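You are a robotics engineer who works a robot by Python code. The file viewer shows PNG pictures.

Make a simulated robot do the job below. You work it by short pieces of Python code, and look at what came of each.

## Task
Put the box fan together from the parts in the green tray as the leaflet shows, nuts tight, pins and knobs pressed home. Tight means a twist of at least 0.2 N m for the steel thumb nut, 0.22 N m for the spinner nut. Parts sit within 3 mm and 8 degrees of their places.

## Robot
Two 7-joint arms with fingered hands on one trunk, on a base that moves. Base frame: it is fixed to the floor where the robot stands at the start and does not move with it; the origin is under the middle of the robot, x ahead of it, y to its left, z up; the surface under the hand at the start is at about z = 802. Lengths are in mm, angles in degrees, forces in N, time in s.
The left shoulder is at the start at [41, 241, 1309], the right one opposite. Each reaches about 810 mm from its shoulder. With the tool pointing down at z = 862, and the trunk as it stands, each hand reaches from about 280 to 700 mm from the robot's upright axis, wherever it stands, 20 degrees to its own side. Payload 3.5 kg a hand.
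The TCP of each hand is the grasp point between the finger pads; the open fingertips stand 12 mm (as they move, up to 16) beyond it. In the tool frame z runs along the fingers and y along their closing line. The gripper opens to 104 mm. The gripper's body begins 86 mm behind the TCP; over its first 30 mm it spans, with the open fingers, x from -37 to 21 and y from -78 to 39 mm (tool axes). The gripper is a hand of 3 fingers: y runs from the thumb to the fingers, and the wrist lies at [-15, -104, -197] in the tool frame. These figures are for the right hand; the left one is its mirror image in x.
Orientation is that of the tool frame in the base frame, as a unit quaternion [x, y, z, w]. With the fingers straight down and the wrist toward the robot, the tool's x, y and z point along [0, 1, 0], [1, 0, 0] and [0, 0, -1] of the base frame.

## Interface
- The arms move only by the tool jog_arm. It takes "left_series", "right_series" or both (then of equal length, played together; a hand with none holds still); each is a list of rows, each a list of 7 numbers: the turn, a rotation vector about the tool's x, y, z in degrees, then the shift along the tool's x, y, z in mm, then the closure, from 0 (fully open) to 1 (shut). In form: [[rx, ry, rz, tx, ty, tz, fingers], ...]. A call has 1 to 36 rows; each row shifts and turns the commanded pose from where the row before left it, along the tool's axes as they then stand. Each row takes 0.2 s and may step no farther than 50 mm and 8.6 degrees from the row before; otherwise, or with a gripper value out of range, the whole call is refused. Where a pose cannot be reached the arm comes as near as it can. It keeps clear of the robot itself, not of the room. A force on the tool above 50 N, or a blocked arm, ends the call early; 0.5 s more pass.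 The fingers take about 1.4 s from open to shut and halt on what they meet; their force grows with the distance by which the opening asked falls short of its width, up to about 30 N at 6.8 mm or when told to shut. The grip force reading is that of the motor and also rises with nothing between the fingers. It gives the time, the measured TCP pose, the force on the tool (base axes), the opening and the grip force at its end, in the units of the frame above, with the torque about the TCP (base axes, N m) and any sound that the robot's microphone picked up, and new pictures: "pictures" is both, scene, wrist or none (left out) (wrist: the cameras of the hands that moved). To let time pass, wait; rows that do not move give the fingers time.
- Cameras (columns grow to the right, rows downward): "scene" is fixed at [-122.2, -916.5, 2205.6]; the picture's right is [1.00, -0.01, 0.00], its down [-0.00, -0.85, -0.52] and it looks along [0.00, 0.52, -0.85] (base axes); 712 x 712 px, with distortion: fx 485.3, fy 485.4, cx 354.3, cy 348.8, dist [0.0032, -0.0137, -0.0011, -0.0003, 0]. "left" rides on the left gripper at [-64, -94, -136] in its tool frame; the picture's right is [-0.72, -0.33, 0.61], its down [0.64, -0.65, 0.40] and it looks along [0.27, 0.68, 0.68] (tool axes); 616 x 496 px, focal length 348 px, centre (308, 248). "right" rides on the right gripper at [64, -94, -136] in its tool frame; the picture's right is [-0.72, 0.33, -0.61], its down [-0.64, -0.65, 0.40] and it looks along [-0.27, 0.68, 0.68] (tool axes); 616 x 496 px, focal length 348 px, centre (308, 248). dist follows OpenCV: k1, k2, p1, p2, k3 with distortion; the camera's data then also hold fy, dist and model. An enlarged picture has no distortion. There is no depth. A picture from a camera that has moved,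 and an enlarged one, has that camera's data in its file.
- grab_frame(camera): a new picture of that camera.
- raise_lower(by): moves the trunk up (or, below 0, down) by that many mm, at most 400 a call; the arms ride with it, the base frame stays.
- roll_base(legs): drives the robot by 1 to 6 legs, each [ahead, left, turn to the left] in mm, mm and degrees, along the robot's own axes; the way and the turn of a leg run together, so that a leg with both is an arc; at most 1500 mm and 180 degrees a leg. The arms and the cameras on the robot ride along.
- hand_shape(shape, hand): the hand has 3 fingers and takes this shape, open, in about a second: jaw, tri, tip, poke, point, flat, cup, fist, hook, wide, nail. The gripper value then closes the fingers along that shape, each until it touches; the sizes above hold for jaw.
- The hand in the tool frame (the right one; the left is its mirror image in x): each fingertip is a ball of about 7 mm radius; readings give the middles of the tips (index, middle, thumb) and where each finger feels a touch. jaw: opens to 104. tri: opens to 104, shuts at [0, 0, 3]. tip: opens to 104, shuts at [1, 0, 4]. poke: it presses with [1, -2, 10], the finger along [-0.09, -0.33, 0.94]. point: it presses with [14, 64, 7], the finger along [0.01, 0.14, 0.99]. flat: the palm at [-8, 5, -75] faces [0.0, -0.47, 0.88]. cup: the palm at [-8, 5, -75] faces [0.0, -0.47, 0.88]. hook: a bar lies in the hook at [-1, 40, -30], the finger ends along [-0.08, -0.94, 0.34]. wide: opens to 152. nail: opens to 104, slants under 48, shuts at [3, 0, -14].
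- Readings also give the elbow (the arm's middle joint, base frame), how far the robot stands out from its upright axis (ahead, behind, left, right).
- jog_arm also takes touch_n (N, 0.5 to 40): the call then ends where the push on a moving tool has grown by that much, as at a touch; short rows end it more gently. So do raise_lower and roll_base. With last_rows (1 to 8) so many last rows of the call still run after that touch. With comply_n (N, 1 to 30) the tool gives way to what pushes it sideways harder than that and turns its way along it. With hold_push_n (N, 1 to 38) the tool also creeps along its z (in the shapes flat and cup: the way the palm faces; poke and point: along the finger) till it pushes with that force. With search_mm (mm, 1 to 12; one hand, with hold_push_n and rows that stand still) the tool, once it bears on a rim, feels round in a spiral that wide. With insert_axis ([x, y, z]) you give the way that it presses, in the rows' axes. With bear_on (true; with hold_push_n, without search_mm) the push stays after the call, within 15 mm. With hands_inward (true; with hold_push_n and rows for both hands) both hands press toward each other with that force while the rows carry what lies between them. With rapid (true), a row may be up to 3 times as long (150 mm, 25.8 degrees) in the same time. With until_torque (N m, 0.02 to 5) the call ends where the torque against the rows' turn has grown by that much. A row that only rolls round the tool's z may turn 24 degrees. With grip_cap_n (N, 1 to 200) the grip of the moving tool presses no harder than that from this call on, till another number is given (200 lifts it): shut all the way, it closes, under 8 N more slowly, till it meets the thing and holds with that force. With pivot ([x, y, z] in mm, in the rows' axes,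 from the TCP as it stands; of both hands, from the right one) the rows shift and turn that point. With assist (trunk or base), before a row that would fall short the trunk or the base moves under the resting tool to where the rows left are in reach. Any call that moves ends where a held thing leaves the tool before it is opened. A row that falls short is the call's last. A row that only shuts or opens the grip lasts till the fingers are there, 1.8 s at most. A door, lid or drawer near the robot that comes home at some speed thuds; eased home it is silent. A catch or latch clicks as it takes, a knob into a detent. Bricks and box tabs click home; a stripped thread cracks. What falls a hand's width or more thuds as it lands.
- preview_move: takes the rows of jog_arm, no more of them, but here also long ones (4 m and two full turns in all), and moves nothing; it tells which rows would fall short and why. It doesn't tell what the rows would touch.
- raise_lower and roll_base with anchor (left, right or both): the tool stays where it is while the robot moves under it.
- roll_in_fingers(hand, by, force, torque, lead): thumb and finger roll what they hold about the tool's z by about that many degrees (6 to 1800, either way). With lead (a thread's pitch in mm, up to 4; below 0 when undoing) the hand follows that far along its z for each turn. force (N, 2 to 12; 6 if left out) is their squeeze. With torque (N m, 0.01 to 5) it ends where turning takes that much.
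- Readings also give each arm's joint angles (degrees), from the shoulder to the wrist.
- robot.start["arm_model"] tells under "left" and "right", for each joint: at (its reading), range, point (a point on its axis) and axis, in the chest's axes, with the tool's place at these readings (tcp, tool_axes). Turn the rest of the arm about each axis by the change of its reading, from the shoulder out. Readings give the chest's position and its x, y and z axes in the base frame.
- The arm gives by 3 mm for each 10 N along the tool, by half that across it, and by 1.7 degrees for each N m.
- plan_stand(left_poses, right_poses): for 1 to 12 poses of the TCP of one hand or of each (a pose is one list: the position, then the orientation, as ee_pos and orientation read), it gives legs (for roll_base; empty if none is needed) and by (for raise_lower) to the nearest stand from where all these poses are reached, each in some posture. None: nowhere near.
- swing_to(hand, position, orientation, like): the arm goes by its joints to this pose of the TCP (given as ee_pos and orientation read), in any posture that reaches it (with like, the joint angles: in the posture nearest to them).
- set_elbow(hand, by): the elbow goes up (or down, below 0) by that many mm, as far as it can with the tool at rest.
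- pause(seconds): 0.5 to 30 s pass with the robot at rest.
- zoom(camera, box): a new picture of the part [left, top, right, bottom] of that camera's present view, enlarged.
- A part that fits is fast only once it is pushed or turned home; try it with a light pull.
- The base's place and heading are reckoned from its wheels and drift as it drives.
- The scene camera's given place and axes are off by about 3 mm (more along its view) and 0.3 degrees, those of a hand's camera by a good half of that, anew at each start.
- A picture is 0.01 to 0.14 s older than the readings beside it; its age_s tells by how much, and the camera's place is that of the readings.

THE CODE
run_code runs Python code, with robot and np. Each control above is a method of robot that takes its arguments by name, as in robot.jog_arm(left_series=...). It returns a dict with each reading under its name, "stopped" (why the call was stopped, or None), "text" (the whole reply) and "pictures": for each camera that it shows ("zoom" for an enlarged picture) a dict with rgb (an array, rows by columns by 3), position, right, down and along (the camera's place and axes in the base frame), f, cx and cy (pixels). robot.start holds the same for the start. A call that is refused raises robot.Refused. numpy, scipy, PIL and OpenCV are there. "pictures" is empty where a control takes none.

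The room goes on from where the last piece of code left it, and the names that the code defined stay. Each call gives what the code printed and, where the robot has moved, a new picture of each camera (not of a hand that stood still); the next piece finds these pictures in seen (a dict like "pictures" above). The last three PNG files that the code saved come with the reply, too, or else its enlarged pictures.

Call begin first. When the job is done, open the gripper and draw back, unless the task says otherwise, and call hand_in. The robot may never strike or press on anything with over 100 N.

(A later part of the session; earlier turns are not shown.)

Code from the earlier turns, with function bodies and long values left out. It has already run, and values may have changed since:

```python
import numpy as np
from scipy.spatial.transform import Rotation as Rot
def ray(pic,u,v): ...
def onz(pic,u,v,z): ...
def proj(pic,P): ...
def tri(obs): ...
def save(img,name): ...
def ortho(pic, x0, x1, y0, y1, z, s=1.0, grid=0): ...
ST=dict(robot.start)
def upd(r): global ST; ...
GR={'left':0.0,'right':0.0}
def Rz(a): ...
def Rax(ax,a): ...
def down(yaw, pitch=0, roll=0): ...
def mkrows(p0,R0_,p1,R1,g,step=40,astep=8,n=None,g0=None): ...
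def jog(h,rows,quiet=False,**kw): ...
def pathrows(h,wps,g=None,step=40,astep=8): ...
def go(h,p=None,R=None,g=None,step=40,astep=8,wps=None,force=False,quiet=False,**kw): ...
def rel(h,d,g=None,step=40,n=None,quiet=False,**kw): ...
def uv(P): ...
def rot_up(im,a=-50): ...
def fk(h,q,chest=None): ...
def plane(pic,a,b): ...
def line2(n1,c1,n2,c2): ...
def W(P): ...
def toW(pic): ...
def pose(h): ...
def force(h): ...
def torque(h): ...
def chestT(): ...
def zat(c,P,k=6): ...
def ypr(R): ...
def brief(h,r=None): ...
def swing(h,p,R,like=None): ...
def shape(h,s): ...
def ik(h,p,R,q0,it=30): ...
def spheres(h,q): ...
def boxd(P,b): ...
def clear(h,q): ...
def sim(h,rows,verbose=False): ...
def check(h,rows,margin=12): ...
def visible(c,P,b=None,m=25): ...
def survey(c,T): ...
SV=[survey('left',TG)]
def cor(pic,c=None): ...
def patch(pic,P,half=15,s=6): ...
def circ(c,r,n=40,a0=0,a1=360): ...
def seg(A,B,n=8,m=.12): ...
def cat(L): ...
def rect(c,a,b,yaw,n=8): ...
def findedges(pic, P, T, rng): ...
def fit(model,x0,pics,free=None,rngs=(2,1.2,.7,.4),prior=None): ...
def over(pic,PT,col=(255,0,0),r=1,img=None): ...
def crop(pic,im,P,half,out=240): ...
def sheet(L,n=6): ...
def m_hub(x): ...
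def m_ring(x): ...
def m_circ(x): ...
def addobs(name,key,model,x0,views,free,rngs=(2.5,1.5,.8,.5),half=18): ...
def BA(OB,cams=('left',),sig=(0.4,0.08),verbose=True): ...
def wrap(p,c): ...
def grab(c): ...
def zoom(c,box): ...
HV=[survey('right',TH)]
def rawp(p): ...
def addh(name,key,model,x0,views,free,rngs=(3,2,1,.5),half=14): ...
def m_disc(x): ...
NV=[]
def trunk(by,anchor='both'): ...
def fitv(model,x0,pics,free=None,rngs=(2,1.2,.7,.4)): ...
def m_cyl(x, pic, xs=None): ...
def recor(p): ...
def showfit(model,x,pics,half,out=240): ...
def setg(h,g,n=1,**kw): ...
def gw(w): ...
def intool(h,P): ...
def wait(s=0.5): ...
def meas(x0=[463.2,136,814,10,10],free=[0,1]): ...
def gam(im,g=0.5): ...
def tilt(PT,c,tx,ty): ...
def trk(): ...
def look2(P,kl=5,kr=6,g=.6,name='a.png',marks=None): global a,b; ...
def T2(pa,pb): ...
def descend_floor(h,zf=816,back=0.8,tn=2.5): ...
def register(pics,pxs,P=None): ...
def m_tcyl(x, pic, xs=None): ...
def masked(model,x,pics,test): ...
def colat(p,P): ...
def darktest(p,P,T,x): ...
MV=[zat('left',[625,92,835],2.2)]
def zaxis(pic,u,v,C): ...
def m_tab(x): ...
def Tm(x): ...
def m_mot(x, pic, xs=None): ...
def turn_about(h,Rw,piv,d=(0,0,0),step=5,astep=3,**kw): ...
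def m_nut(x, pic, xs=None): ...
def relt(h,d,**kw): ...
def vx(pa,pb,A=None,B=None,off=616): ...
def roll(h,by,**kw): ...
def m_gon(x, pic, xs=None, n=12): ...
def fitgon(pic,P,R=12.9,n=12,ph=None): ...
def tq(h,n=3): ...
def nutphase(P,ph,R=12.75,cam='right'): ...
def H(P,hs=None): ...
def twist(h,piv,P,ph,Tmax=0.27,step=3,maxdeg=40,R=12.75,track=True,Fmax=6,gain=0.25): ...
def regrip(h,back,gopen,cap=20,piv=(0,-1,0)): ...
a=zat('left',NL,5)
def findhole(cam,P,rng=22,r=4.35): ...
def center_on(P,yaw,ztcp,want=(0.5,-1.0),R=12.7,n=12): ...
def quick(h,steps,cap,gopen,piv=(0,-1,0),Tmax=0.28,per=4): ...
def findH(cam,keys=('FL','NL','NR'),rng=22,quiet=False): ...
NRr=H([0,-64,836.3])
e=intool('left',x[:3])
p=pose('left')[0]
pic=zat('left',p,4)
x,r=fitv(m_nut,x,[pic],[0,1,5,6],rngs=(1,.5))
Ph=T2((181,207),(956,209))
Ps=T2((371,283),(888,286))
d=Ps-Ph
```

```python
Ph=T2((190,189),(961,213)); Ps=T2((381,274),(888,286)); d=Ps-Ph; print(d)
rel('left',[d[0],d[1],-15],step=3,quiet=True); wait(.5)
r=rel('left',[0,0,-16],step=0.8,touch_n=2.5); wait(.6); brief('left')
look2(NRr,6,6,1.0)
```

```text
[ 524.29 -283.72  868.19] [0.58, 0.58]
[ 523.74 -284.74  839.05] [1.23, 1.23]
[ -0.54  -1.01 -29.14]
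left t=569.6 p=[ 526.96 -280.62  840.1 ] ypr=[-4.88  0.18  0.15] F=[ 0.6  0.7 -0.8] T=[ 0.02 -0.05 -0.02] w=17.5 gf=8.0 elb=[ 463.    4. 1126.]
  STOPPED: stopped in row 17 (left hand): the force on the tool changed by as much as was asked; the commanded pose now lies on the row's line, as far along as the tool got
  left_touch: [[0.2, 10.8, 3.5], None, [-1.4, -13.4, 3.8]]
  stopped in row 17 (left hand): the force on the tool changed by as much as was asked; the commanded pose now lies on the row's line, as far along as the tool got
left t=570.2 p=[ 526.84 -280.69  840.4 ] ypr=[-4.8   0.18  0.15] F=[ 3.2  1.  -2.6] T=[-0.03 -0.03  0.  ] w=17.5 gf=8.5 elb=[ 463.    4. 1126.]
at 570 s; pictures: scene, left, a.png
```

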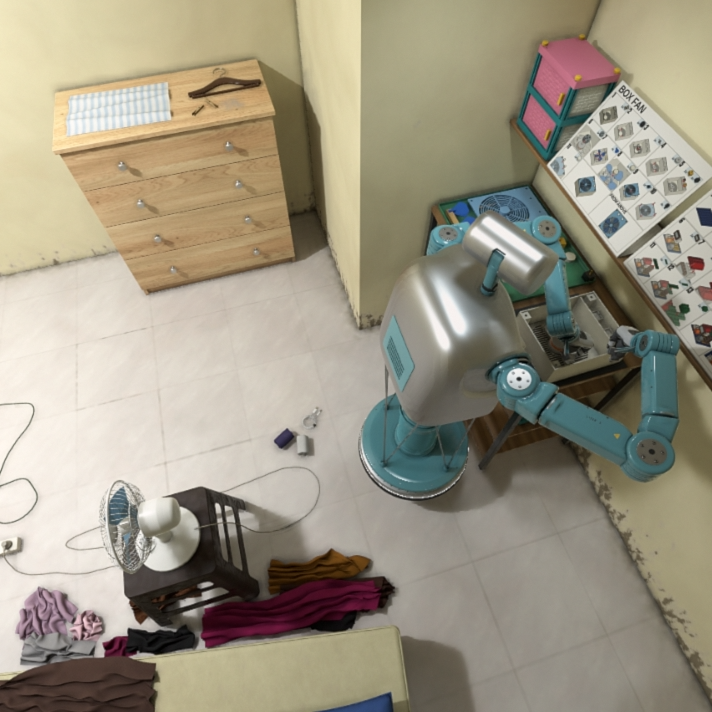

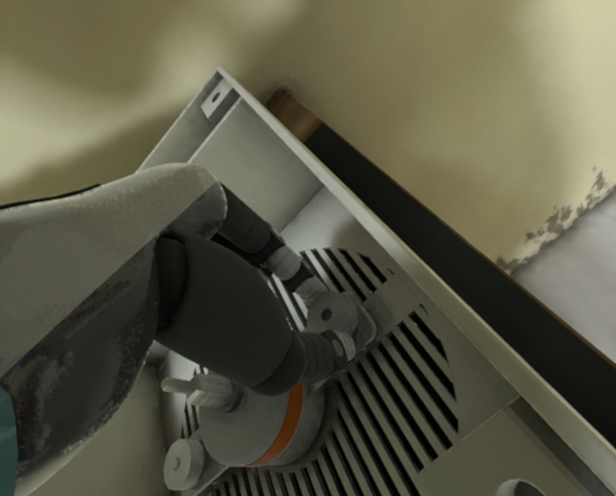

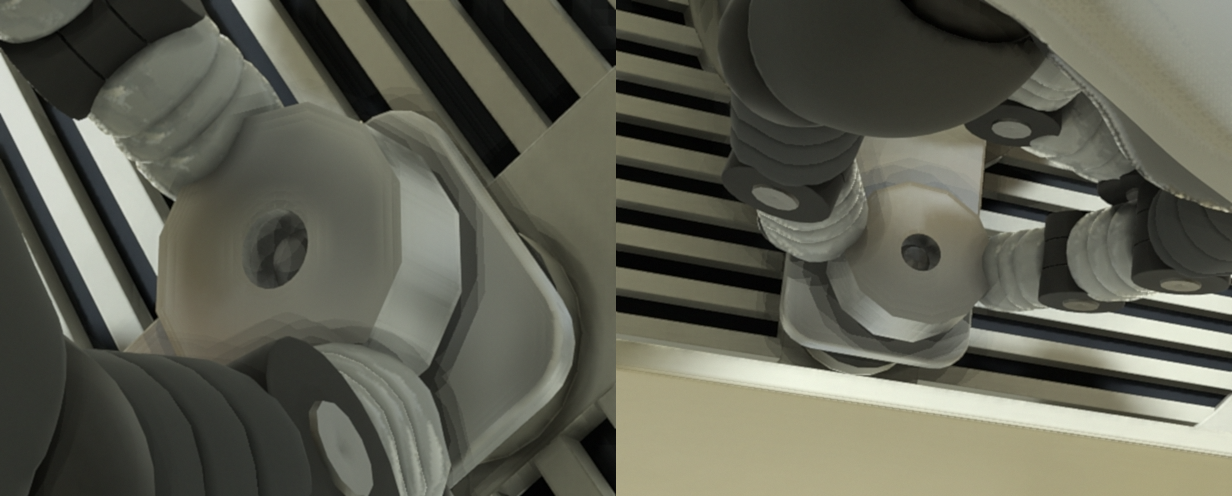

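```python
rel('left',[0.7,0.0,-1.5],quiet=True); print(tq('left',2))
r=roll('left',720,force=6,torque=0.12,lead=1.0); wait(.6)
look2(NRr,6,6,1.0); x,r_=fitgon(a,[NRr[0],NRr[1],837.8],12.75); print(x,intool('left',x[:3]))
```

```text
(array([ 0.01, -0.03,  0.  ]), array([ 1.21,  0.95, -0.45]))
left t=611.4 p=[ 526.28 -279.38  838.1 ] ypr=[-4.88  0.18  0.15] F=[-1.1  0.3  0.4] T=[-0.03  0.01  0.02] w=26.1 gf=0.1 elb=[ 461.    6. 1126.]
  fingers rolled: 717.0
  strokes: 20
[[-0.6, 19.6, 5.1], [10.0, -3.2, -50.5], [0.3, -23.4, 3.4]]
[ 525.22 -282.42  837.8    12.65    9.44] [-3.19 -0.92  0.29]
at 612 s; pictures: scene, left, a.png
```

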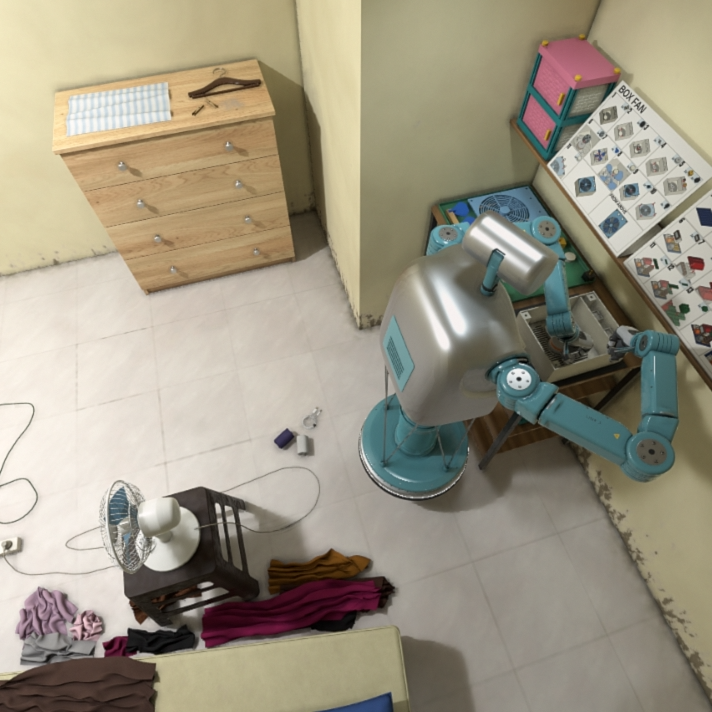

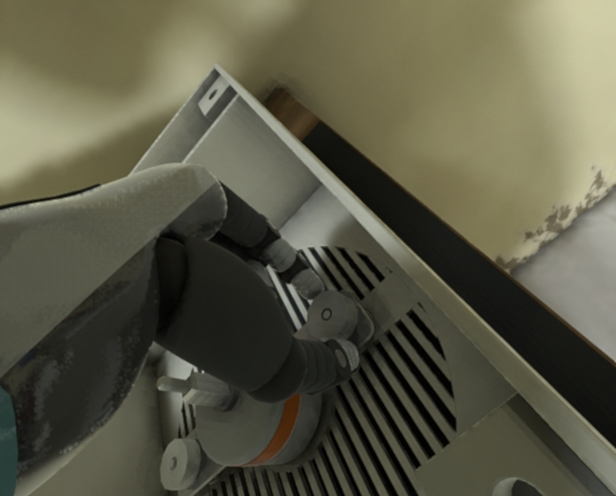

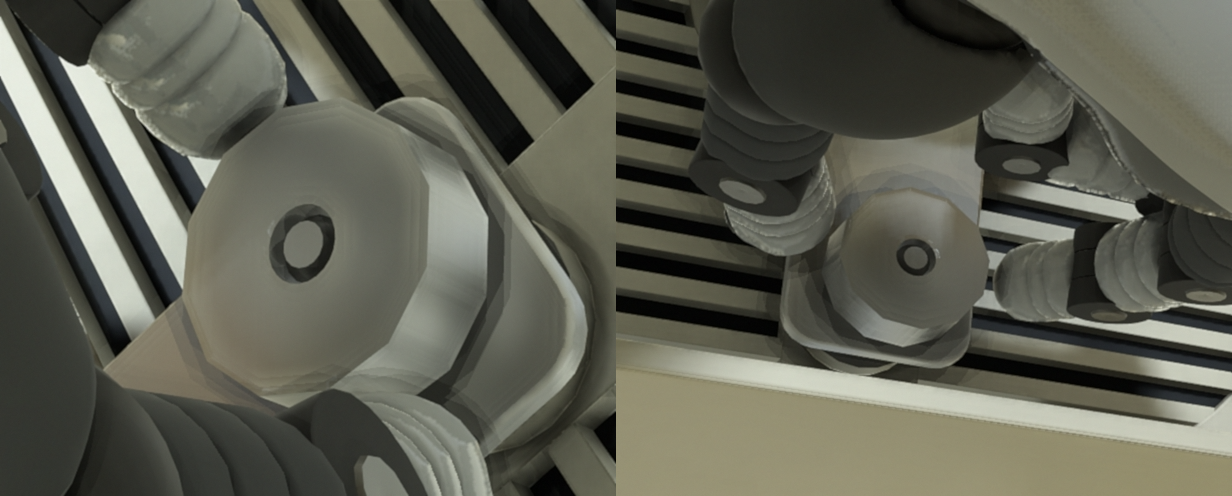

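```python
relt('left',[-2.2,0.3,0.8],quiet=True)
r=roll('left',900,force=7,torque=0.12,lead=1.0); wait(.6)
look2(NRr,6,6,1.0); x,r_=fitgon(a,[NRr[0],NRr[1],836.3],12.75); print(x,intool('left',x[:3]))
```

```text
left t=692.3 p=[ 526.   -282.53  838.  ] ypr=[-53.02  -0.05   0.15] F=[-0.9 -0.3 -0.7] T=[-0.01  0.    0.02] w=22.3 gf=0.0 elb=[ 436.   86. 1033.]
  left_mean force: [0.3, 0.35, 0.62]
  right_mean force: [0.14, -0.08, -0.15]
  fingers rolled: 894.0
  strokes: 27
[[-0.2, 17.0, 4.5], [7.7, -2.2, -57.8], [-1.5, -20.0, 3.7]]
[ 525.22 -281.77  836.3    12.7    18.48] [-0.23 -1.15  1.8 ]
at 693 s; pictures: scene, left, a.png
```

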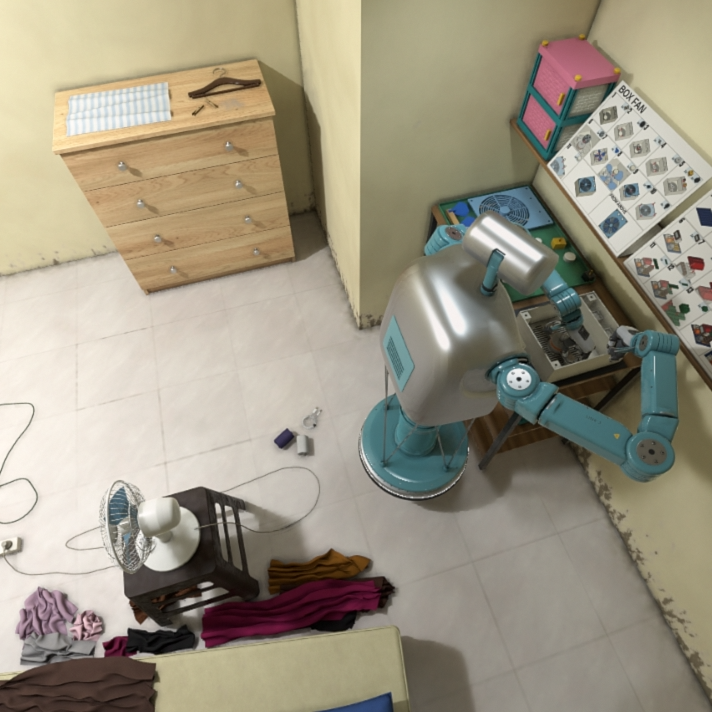

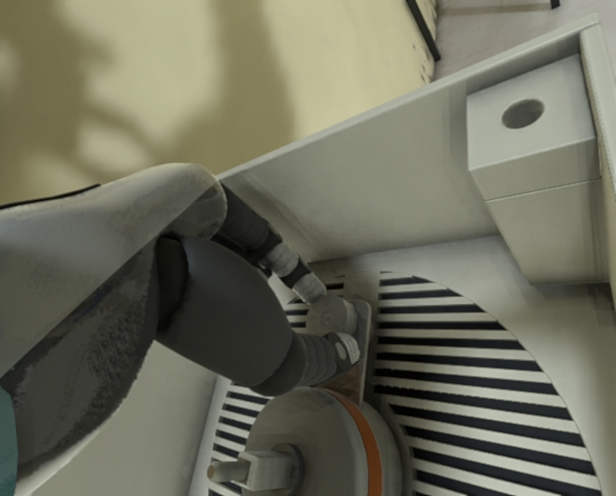

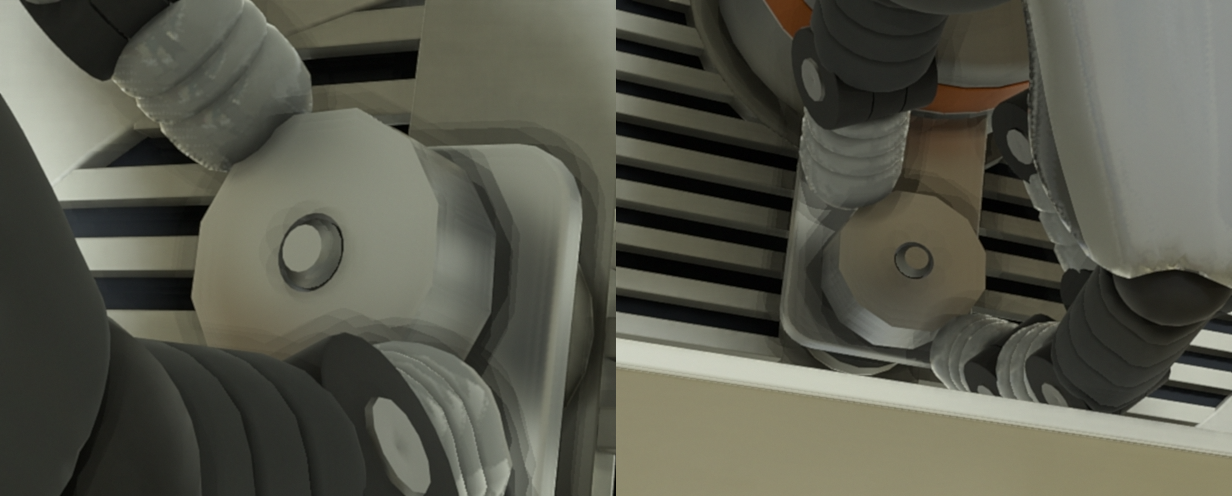

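```python
setg('left',0.63,1); rel('left',[0,0,25],step=8,quiet=True)
go('left',wps=[([NRr[0],NRr[1],880],down(-20)),([NRr[0],NRr[1]+20,945],down(0))])
shape('left','tri'); setg('left',0.63,1)
x=center_on(NRr,22,835.5,want=(0.0,-1.0))
y0,_=fitgon(zat('right',NRr,6),NRr+[-1,-2,0],12.75); print(y0)
quick('left',[3,2,2,2,2],19,0.63); wait(.5)
y1,_=fitgon(zat('right',NRr,6),y0[:3],12.75); print(y1,'turned',(y0[4]-y1[4])%30)
look2(NRr,5,6,1.0)
```

```text
w 37.0 gf 0.1 tips [[-0.2, 26.0, 4.2], [8.0, -4.3, -47.7], [0.3, -27.3, 2.7]] {'left_mean force': [-0.27, 0.19, 0.23], 'right_mean force': [0.14, -0.02, -0.18]}
left t=697.1 p=[ 525.69 -264.03  945.2 ] ypr=[-0.31  0.14 -0.18] F=[-0.  -0.8 -1.2] T=[-0.02  0.01  0.02] w=37.5 gf=0.0 elb=[ 458.   23. 1083.]
left t=698.0 p=[ 525.58 -263.68  945.  ] ypr=[-0.31  0.07 -0.09] F=[0.3 0.  0.2] T=[ 0.    0.04 -0.01] w=99.3 gf=0.1 elb=[ 458.   23. 1083.]
[[-7.8, 56.6, 3.8], [9.8, 52.1, 3.6], [0.3, -58.5, 2.1]]
w 37.4 gf 0.0 tips [[-9.1, 24.6, 3.4], [9.3, 24.5, 4.5], [-0.1, -25.7, 2.7]] {'left_mean force': [0.04, 0.02, 0.08], 'right_mean force': [0.01, 0.05, -0.06]}
centred [ 525.38 -281.93  836.3    12.83   18.9 ] 0.01 [ 4.35 -0.37  0.11]
[ 524.54 -284.27  836.3    12.61   19.13]
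w 16.8 gf 9.7 tips [[-8.9, 13.7, 4.5], [9.0, 14.2, 3.8], [-0.4, -19.2, 2.4]] {'left_mean force': [0.21, 0.08, 0.12], 'left_touch': [[-6.6, 9.9, 3.5], [7.3, 9.4, 3.8], [-0.5, -14.1, 3.4]], 'right_mean force': [-0.2, 0.09, -0.13]}
yaw 9.7 Tz 0.020 F [ 2.  -5.6  1.3] w 12.0 gf 18.8 {'left_touch': [[-8.5, 9.0, 2.6], [7.5, 8.4, 2.7], [-2.8, -11.4, 2.2]]}
yaw 2.1 Tz 0.200 F [ 1.  -3.8  0.5] w 11.3 gf 19.0 {'left_touch': [[-6.8, 8.8, 2.6], [7.6, 9.9, 4.7], [-2.8, -11.5, 1.7]]}
yaw -5.9 Tz 0.200 F [ 0.4 -2.6 -0.5] w 10.8 gf 18.8 {'left_touch': [[-8.6, 8.0, 3.9], [7.3, 9.8, 4.2], [-3.1, -10.7, 1.8]]}
yaw -13.9 Tz 0.190 F [-0.9 -4.8 -1.2] w 9.6 gf 19.4 {'left_touch': [[-6.6, 6.8, 2.8], [7.7, 9.5, 3.6], [-2.3, -12.0, 1.6]]}
yaw -21.8 Tz 0.260 F [-1.6 -2.3 -0.1] w 9.4 gf 18.9 {'left_touch': [[-7.9, 6.8, 3.0], [8.3, 10.5, 4.6], [-3.0, -11.0, 2.3]]}
w 39.7 gf 0.1 tips [[-9.1, 25.8, 3.6], [8.8, 25.9, 4.4], [0.7, -28.1, 3.0]] {'left_mean force': [-0.4, -0.97, 0.0], 'right_mean force': [0.0, -0.05, 0.11]}
[ 523.61 -283.49  836.3    12.74   25.07] turned 24.055091129097722
at 715 s; pictures: scene, left, a.png
```

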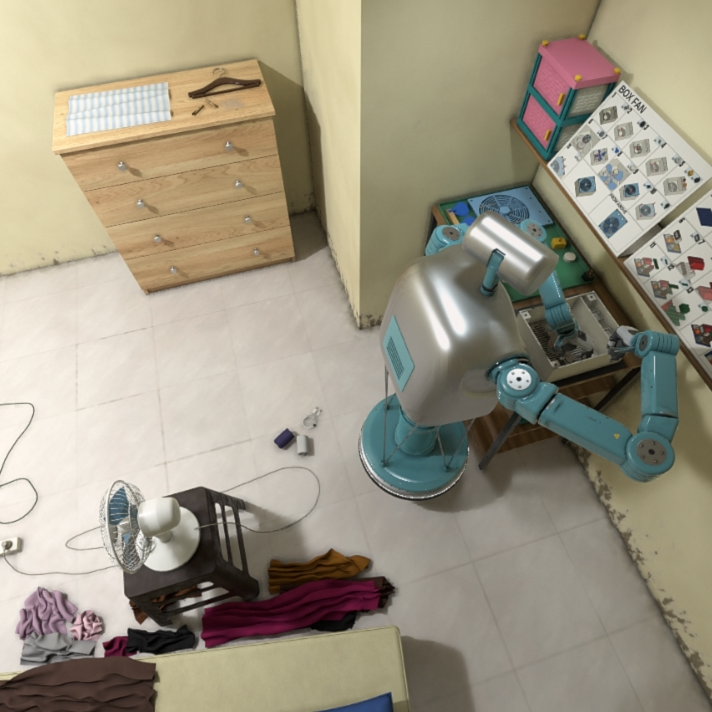

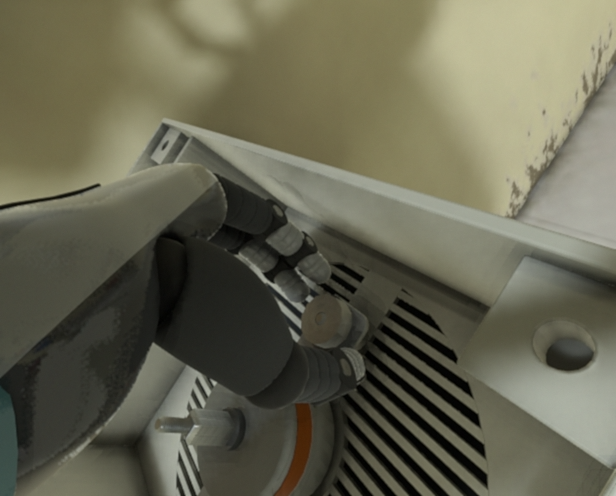

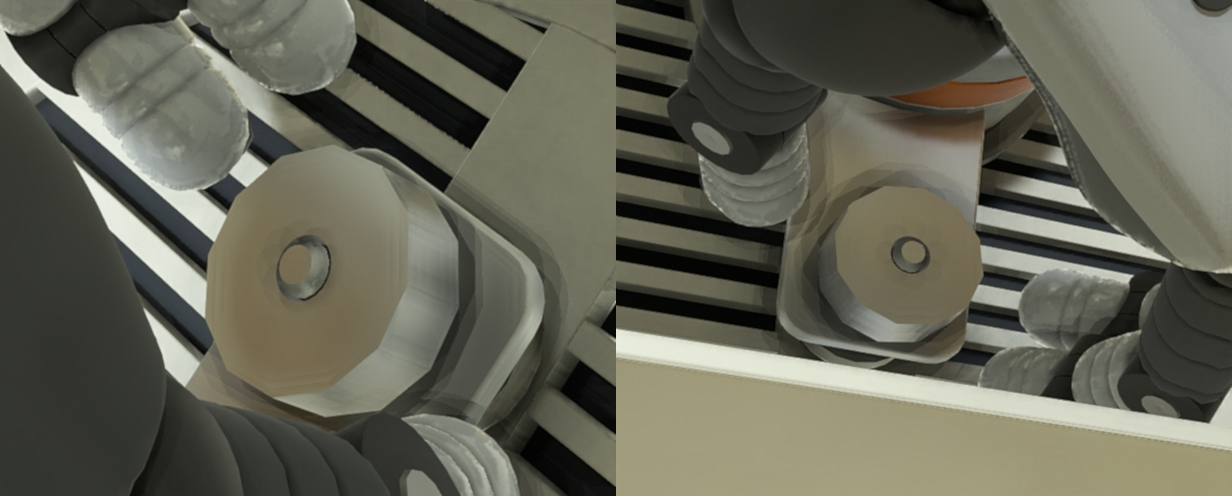

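```python
jog('left',[[0,0,-8,0,0,0,GR['left']]]*4,quiet=True,pivot=[0,-1,0]); wait(.5)
for k in range(2):
    pic=zat('left',NRr,4.5); x,r=fitgon(pic,x[:3],12.7); e=intool('left',x[:3]); print(x,e)
    if np.linalg.norm(e[:2]-[0.2,-1])>0.6: relt('left',[e[0]-0.2,e[1]+1,0],quiet=True); wait(.5)
quick('left',[5,2,2,1],20,0.63,Tmax=0.30); wait(.5)
y2,_=fitgon(zat('right',NRr,6),y1[:3],12.75); print(y2,'turned',(y1[4]-y2[4])%30)
look2(NRr,5,6,1.0)
```

```text
[ 525.37 -283.65  836.3    12.67   24.49] [-1.92  0.4  -1.4 ]
[ 525.77 -281.66  836.3    12.76   -5.72] [ 2.19 -0.9  -0.8 ]
w 20.6 gf 6.4 tips [[-8.4, 13.4, 3.8], [9.0, 15.9, 4.1], [0.1, -21.7, 3.1]] {'left_mean force': [0.19, 0.18, 0.13], 'left_touch': [[-5.3, 7.5, 3.5], None, None], 'right_mean force': [0.03, 0.05, -0.03]}
yaw -10.3 Tz -0.010 F [-2.  -5.4  0.3] w 11.8 gf 19.9 {'left_touch': [[-7.4, 5.9, 2.6], [8.9, 8.5, 2.7], [-1.1, -11.5, 1.4]]}
yaw -17.9 Tz 0.150 F [-1.7 -6.5  0.1] w 10.4 gf 20.2 {'left_touch': [[-6.3, 5.9, 2.6], [8.4, 9.8, 3.1], [-2.4, -12.0, 1.6]]}
w 38.6 gf 0.2 tips [[-9.6, 26.2, 3.4], [8.9, 26.4, 4.1], [0.1, -26.1, 2.9]] {'left_mean force': [0.28, -0.53, 0.19], 'right_mean force': [0.1, -0.13, -0.15]}
[ 523.64 -283.31  836.3    12.73   22.9 ] turned 2.1689134162712094
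at 728 s; pictures: scene, left, a.png
```

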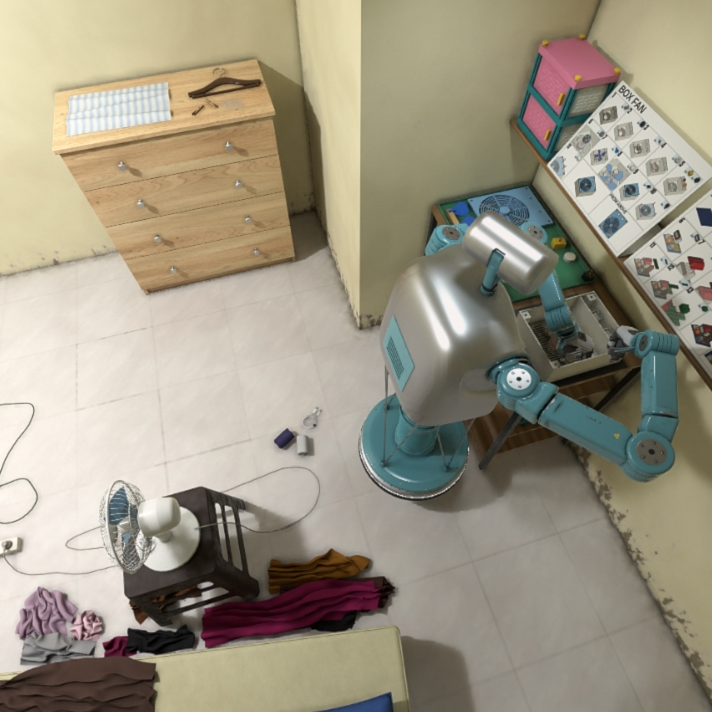

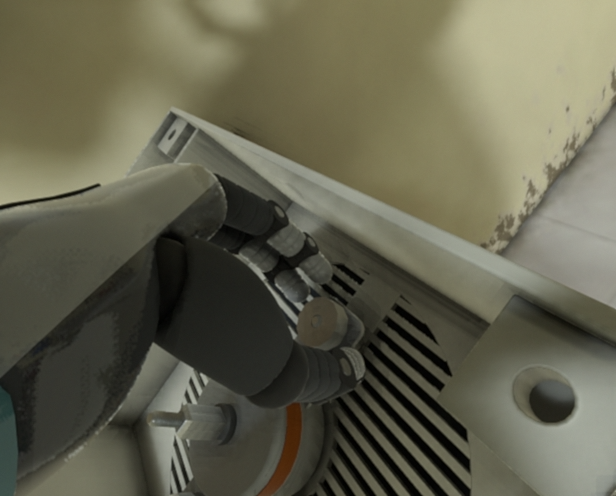

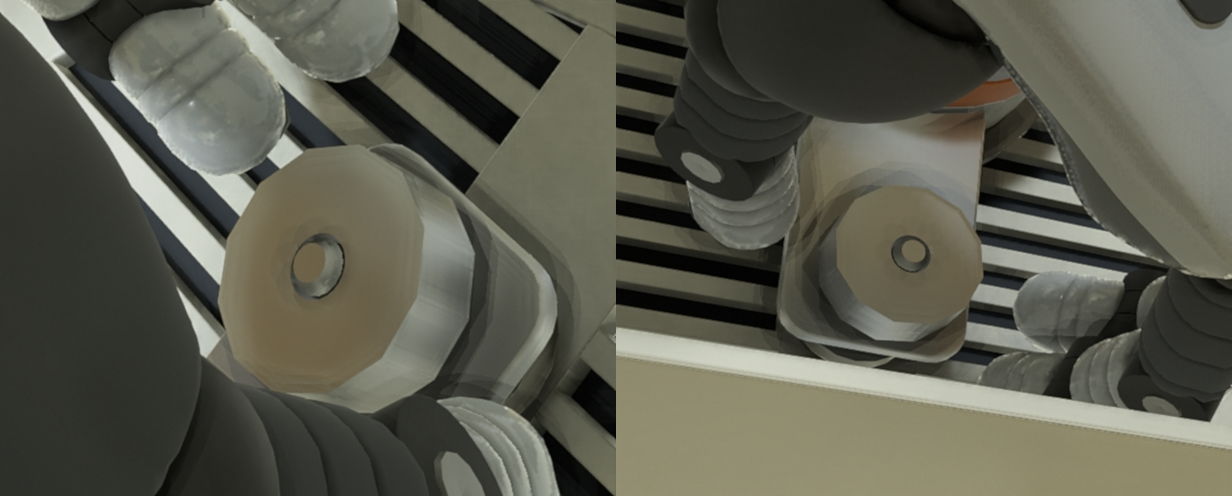

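```python
for k in range(3):
    rel('left',[0,0,1.0],quiet=True); wait(.5); p,R=pose('left')
    g=rawp(grab('left')); z=rawp(zoom('left',[250,250,400,371])); r=robot.grab_frame(camera='left')
    M=np.array([g['right'],g['down'],g['along']]).T
    print(R.inv().apply(g['position']-p),R.inv().apply(z['position']-p),(R.inv().as_matrix()@M).T.round(4).tolist())
print(r.keys())
save(np.zeros((8,8,3)),'a.png')
```

```text
[ -62.74  -94.73 -136.53] [ -62.74  -94.73 -136.53] [[-0.7199, -0.3261, 0.6128], [0.641, -0.6512, 0.4064], [0.2664, 0.6853, 0.6777]]
[ -63.52  -94.41 -134.13] [ -63.52  -94.41 -134.13] [[-0.72, -0.3275, 0.6118], [0.6406, -0.6528, 0.4044], [0.2671, 0.6831, 0.6799]]
[ -64.81  -93.96 -135.52] [ -64.81  -93.96 -135.52] [[-0.7186, -0.3271, 0.6137], [0.6417, -0.652, 0.4039], [0.2681, 0.684, 0.6784]]
dict_keys(['stopped', 'text', 'taken', 'pictures'])
at 731 s; pictures: scene, left, a.png
```

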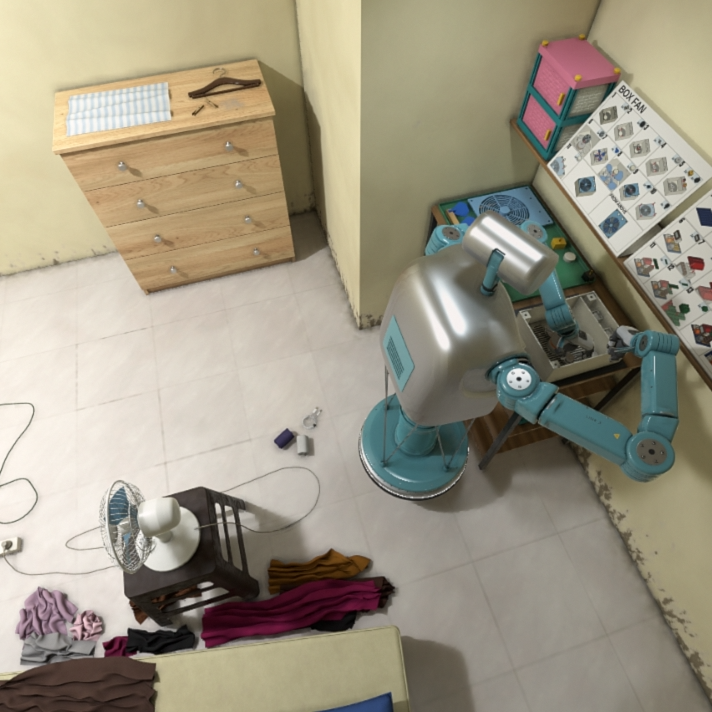

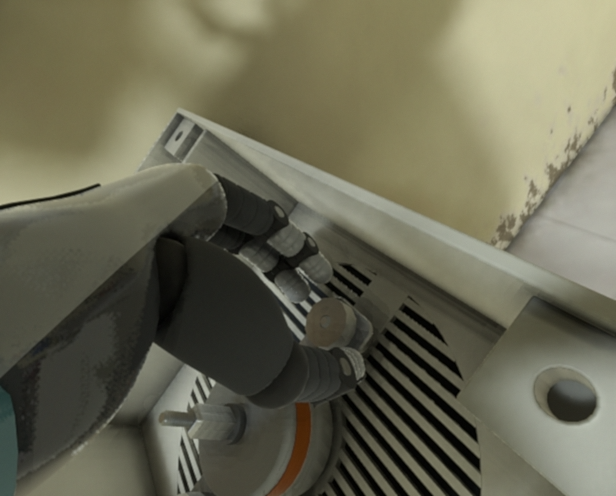

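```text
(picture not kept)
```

```python
def mount(c,pics):
    P=[];Rs=[]
    for q in pics:
        q=rawp(q)
        if q['cam']!=c or 'pose' not in q: continue
        p,R=q['pose']; M=np.array([q['right'],q['down'],q['along']]).T
        P.append(R.inv().apply(q['position']-p)); Rs.append((R.inv()*Rot.from_matrix(M)).as_quat())
    return np.mean(P,0),np.std(P,0),Rot.from_quat(Rs).mean(),len(P)
allp=[s['base'] for s in SV+HV+NV]+MV
for c_ in ('left','right'): m=mount(c_,allp); print(m[0],m[1],m[2].as_matrix().T.round(4).tolist(),m[3])
ml=mount('left',allp)[2]
Mr=np.diag([-1,1,1])@ml.as_matrix()@np.diag([-1,1,1])
MOUNT={'left':(np.array([-63.8,-94.1,-135.6]),ml),'right':(np.array([63.8,-94.1,-135.6]),Rot.from_matrix(Mr))}
def ptool(pic):
    q=rawp(pic); t,Rm=MOUNT[q['cam']]; R=Rot.from_matrix(np.array([q['right'],q['down'],q['along']]).T)*Rm.inv()
    return q['position']-R.apply(t)+(pic['position']-cor(q)['position']),R
def intp(pic,P):
    p,R=ptool(pic); return R.inv().apply(np.array(P)-p)
for k in range(3):
    rel('left',[0,0,-1.0],quiet=True); wait(.5); pic=zat('left',NRr,4.5); x,r=fitgon(pic,x[:3],12.7); print(x,intp(pic,x[:3]),intool('left',x[:3]))
save(np.zeros((8,8,3)),'a.png')
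```

```text
[ -64.17  -93.29 -135.63] [1.04 1.13 0.56] [[-0.7191, -0.3261, 0.6137], [0.6408, -0.6527, 0.404], [0.2688, 0.6838, 0.6784]] 17
[  63.46  -93.57 -136.41] [0.63 0.35 0.62] [[-0.7188, 0.3267, -0.6136], [-0.6411, -0.6529, 0.4033], [-0.2689, 0.6833, 0.6788]] 5
[ 525.11 -280.22  836.3    12.76   -7.17] [ 1.28 -2.96  1.43] [ 1.78 -2.76 -0.51]
[ 525.73 -281.53  836.3    12.71   22.63] [ 1.06 -3.27 -0.08] [ 0.21 -2.15 -1.1 ]
[ 523.91 -280.78  836.3    12.61   22.54] [-0.39 -3.92 -2.14] [ 0.08 -3.69 -1.4 ]
at 734 s; pictures: scene, left, a.png
```

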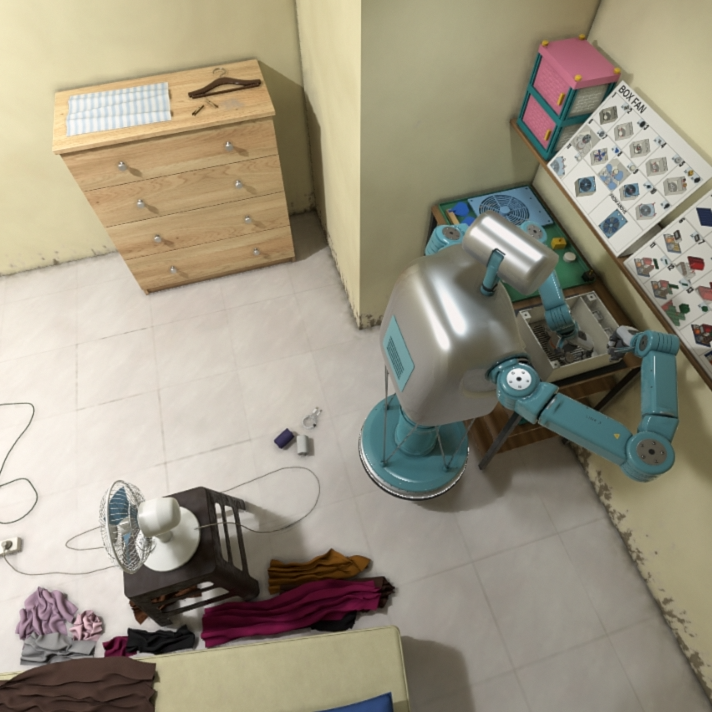

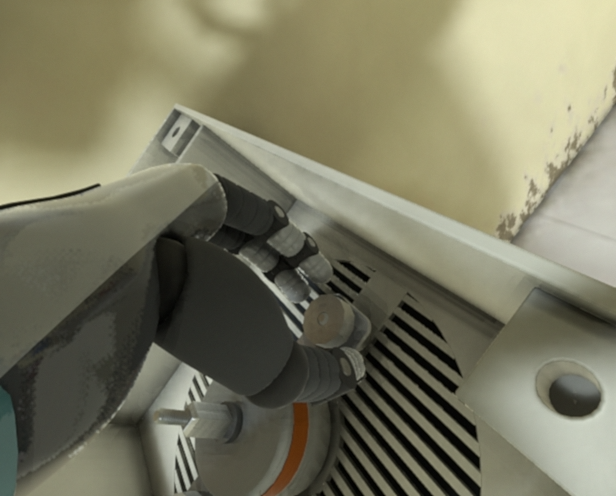

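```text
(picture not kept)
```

```python
def gon_intool(P,R=12.75,n=12,k=4.5,ph=None):
    pic=zat('left',P,k); x,r=fitgon(pic,P,R,n,ph); o=pic['position']; Q=o+(x[:3]-o)*R/x[3]
    return intp(pic,Q),x,r
def center_t(P,want,R=12.75,n=12,tol=0.5,it=3):
    for k in range(it):
        wait(.5); e,x,r=gon_intool(P,R,n); P=x[:3]; print('in tool',e,round(r,3))
        d=e-np.array(want)
        if np.linalg.norm(d[:2])<tol and abs(d[2])<0.8: break
        relt('left',d*(1 if k==0 else 0.7),quiet=True)
    return x
jog('left',[[0,0,-7.5,0,0,0,GR['left']]]*4,quiet=True,pivot=[0,-2,0])
x=center_t(x[:3],(0,0.3,0.3))
quick('left',[5,2,2,2],20,0.63,piv=(0,0.3,0),Tmax=0.30); wait(.5)
y3,_=fitgon(zat('right',NRr,6),y2[:3],12.75); print(y3,'turned',(y2[4]-y3[4])%30)
look2(NRr,5,6,1.0)
```

```text
in tool [ 1.12 -2.17  0.02] 0.034
in tool [-0.55  0.07 -0.34] 0.035
in tool [-0.42  0.13 -0.28] 0.032
w 16.0 gf 14.3 tips [[-9.1, 15.8, 3.3], [9.8, 13.4, 3.4], [-0.6, -14.9, 3.2]] {'left_mean force': [0.13, 0.01, -0.01], 'left_touch': [[-5.8, 12.8, 4.1], [5.8, 11.2, 4.2], [-0.5, -9.8, 3.7]], 'right_mean force': [-0.03, 0.09, -0.13]}
yaw -7.7 Tz 0.030 F [-2.9  2.  -0.3] w 9.9 gf 20.0 {'left_touch': [[-8.3, 11.4, 4.2], [8.7, 7.6, 5.4], [-4.6, -9.3, 1.3]]}
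yaw -15.8 Tz 0.090 F [-1.   4.5  0.6] w 6.5 gf 20.3 {'left_touch': [[-9.2, 12.2, 3.7], [7.7, 7.2, 3.2], [-5.2, -10.2, 2.3]]}
yaw -23.5 Tz 0.240 F [ 0.8  5.4 -0.1] w 5.2 gf 20.1 {'left_touch': [[-9.0, 12.8, 3.6], [5.8, 6.1, 4.5], [-6.7, -10.2, 2.5]]}
yaw -31.2 Tz 0.320 F [ 1.   5.1 -1.2] w 4.0 gf 20.0 {'left_touch': [[-9.3, 12.5, 3.4], [5.9, 5.3, 4.8], [-7.4, -9.8, 3.5]]}
w 37.8 gf 0.1 tips [[-9.1, 27.2, 4.1], [9.6, 26.9, 3.7], [0.3, -27.9, 2.5]] {'left_mean force': [-0.63, 0.89, 0.01], 'right_mean force': [-0.06, -0.03, -0.1]}
[ 523.74 -283.4   836.3    12.75    8.12] turned 14.784835844150763
at 747 s; pictures: scene, left, a.png
```

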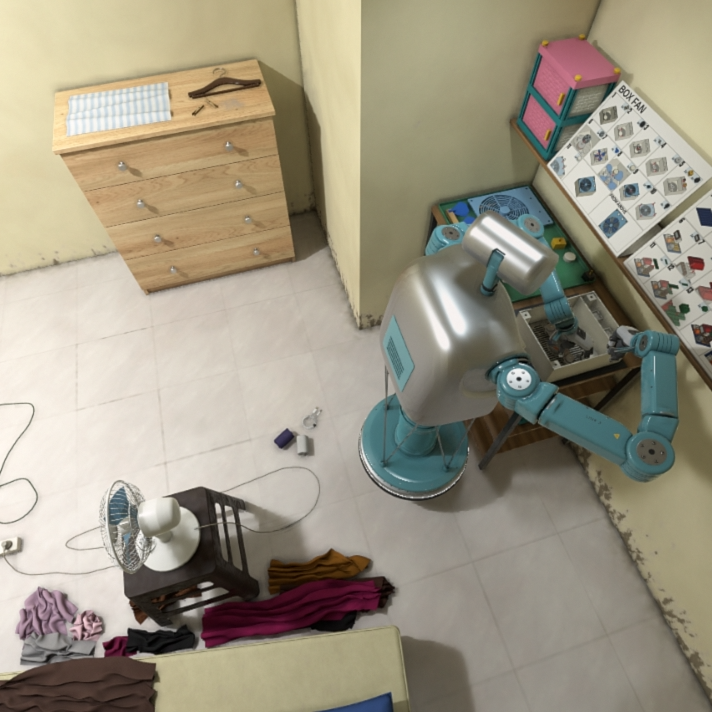

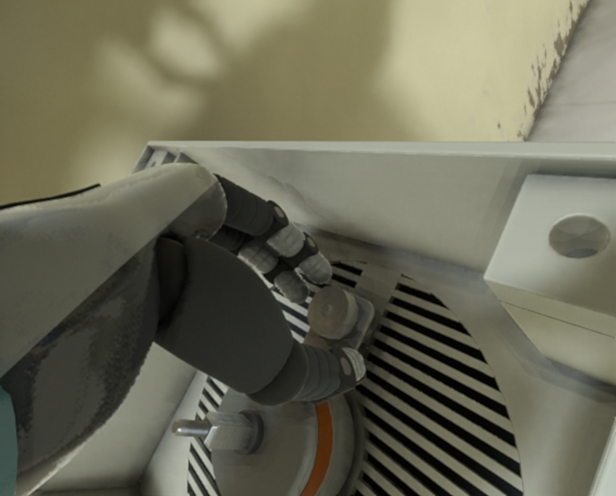

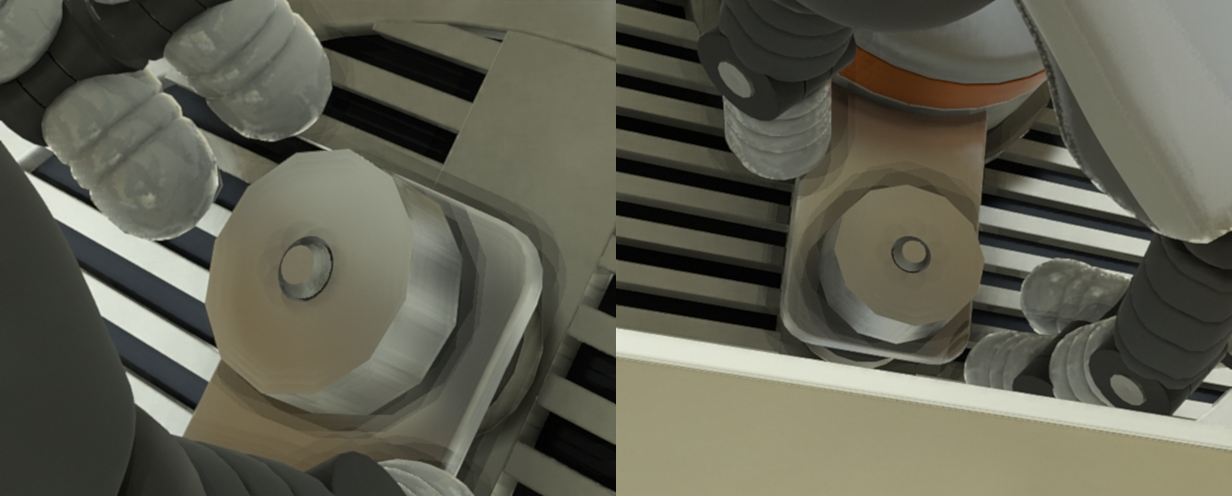

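```python
rel('left',[0,0,30],step=8,quiet=True)
go('left',wps=[([526,-280,935],down(-20)),([545,-215,960],down(-5))])
setg('left',0.0,1,grip_cap_n=200)
go('left',[640,-170,935],down(0,8),step=20); wait(.6)
hr=findH('right',quiet=True); HS=hr+[1.1,2.2,0]
KV=[[zat('left',H([140,40,865]),4),zat('left',H([140,-40,865]),4)]]
save(np.hstack([gam(p['rgb'],.8) for p in KV[0]]),'a.png')
```

```text
left t=749.5 p=[ 542.63 -213.65  962.7 ] ypr=[-5.13  0.57  0.03] F=[ 0.7 -0.3 -0.5] T=[-0.    0.02  0.02] w=37.6 gf=0.0 elb=[ 461.   90. 1149.]
w 102.0 gf 0.1 tips [[-9.3, 55.3, 3.9], [8.6, 58.9, 4.0], [-0.1, -60.1, 1.2]] {'left_mean force': [0.03, -0.18, -0.07], 'right_mean force': [-0.05, 0.01, -0.19]}
left t=752.7 p=[ 640.54 -167.86  933.  ] ypr=[0.36 7.82 0.27] F=[-0.1 -0.1 -0.6] T=[ 0.01 -0.02 -0.02] w=101.7 gf=0.0 elb=[ 449.  118. 1131.]
right [ 523.11 -219.42    0.63] 0.22
at 753 s; pictures: scene, left, a.png
```

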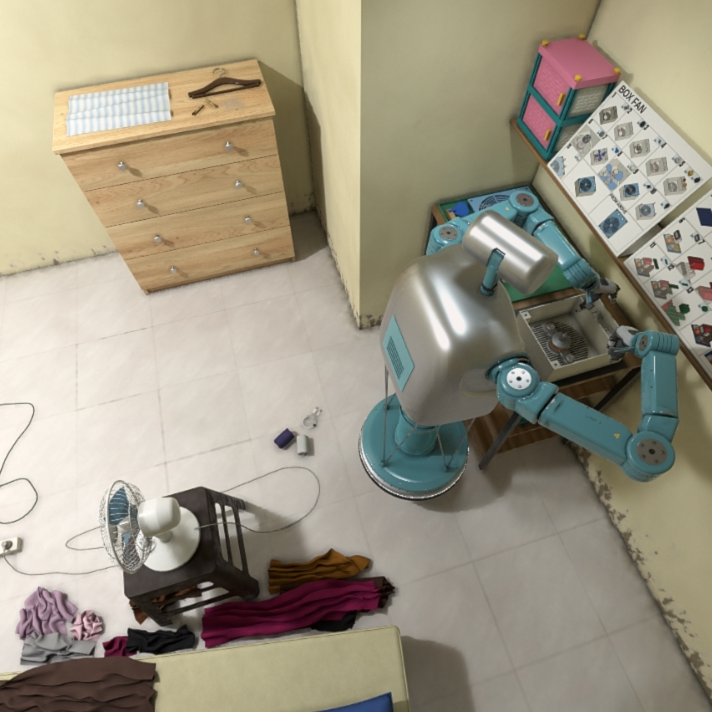

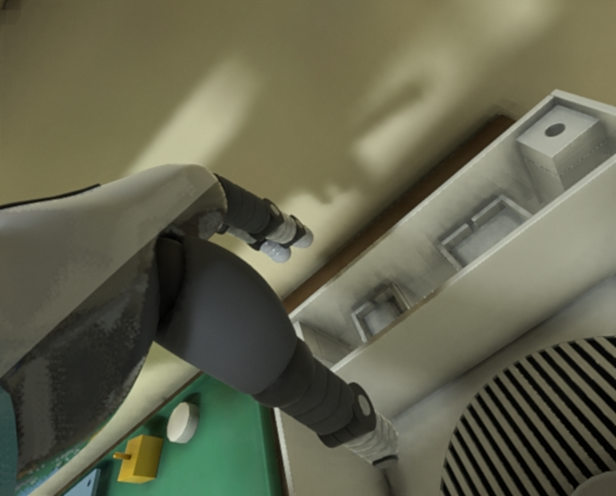

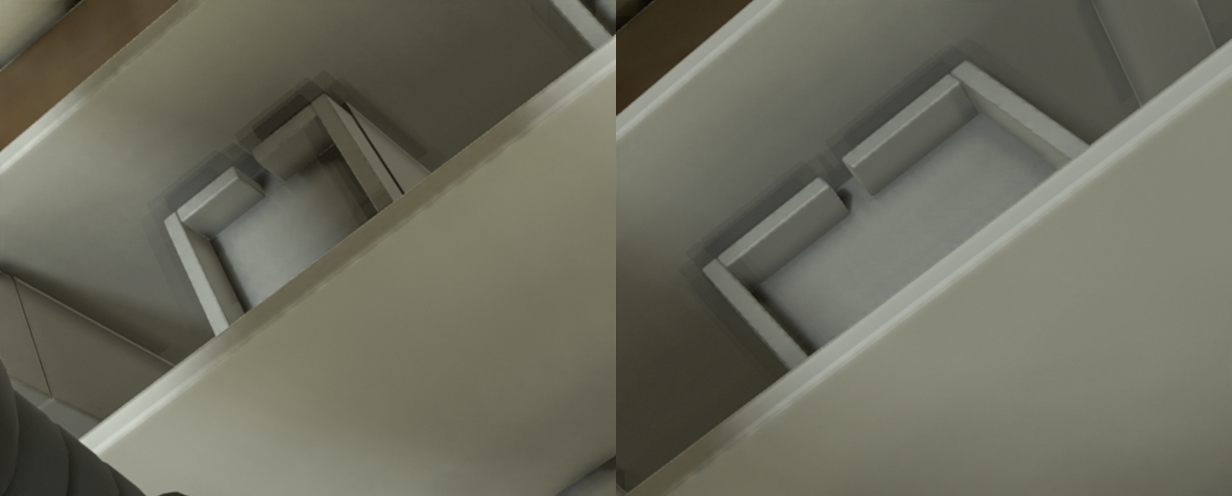

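```python
L=[]
for k,P in (('yel',[750,190,822]),('blk',[772,15,822])):
    for i,s in enumerate(SV):
        if k in s and not(k=='yel' and i in(6,7)):
            p=recor(s[k]); L.append(crop(p,gam(p['rgb'],.6 if k=='blk' else .9),P,42,300)); print(k,i,p['position'].round(0))
save(sheet(L,6),'a.png')
```

```text
yel 0 [ 428.  166. 1125.]
yel 1 [ 467.  239. 1096.]
yel 2 [ 516.  157. 1105.]
yel 4 [ 512.   48. 1066.]
yel 5 [ 485.  138. 1054.]
yel 8 [ 415.  108. 1085.]
blk 0 [ 428.  166. 1125.]
blk 4 [ 512.   48. 1066.]
blk 5 [ 485.  138. 1054.]
blk 6 [ 488.  194. 1063.]
blk 7 [ 447.   70. 1101.]
at 753 s; pictures: a.png
```

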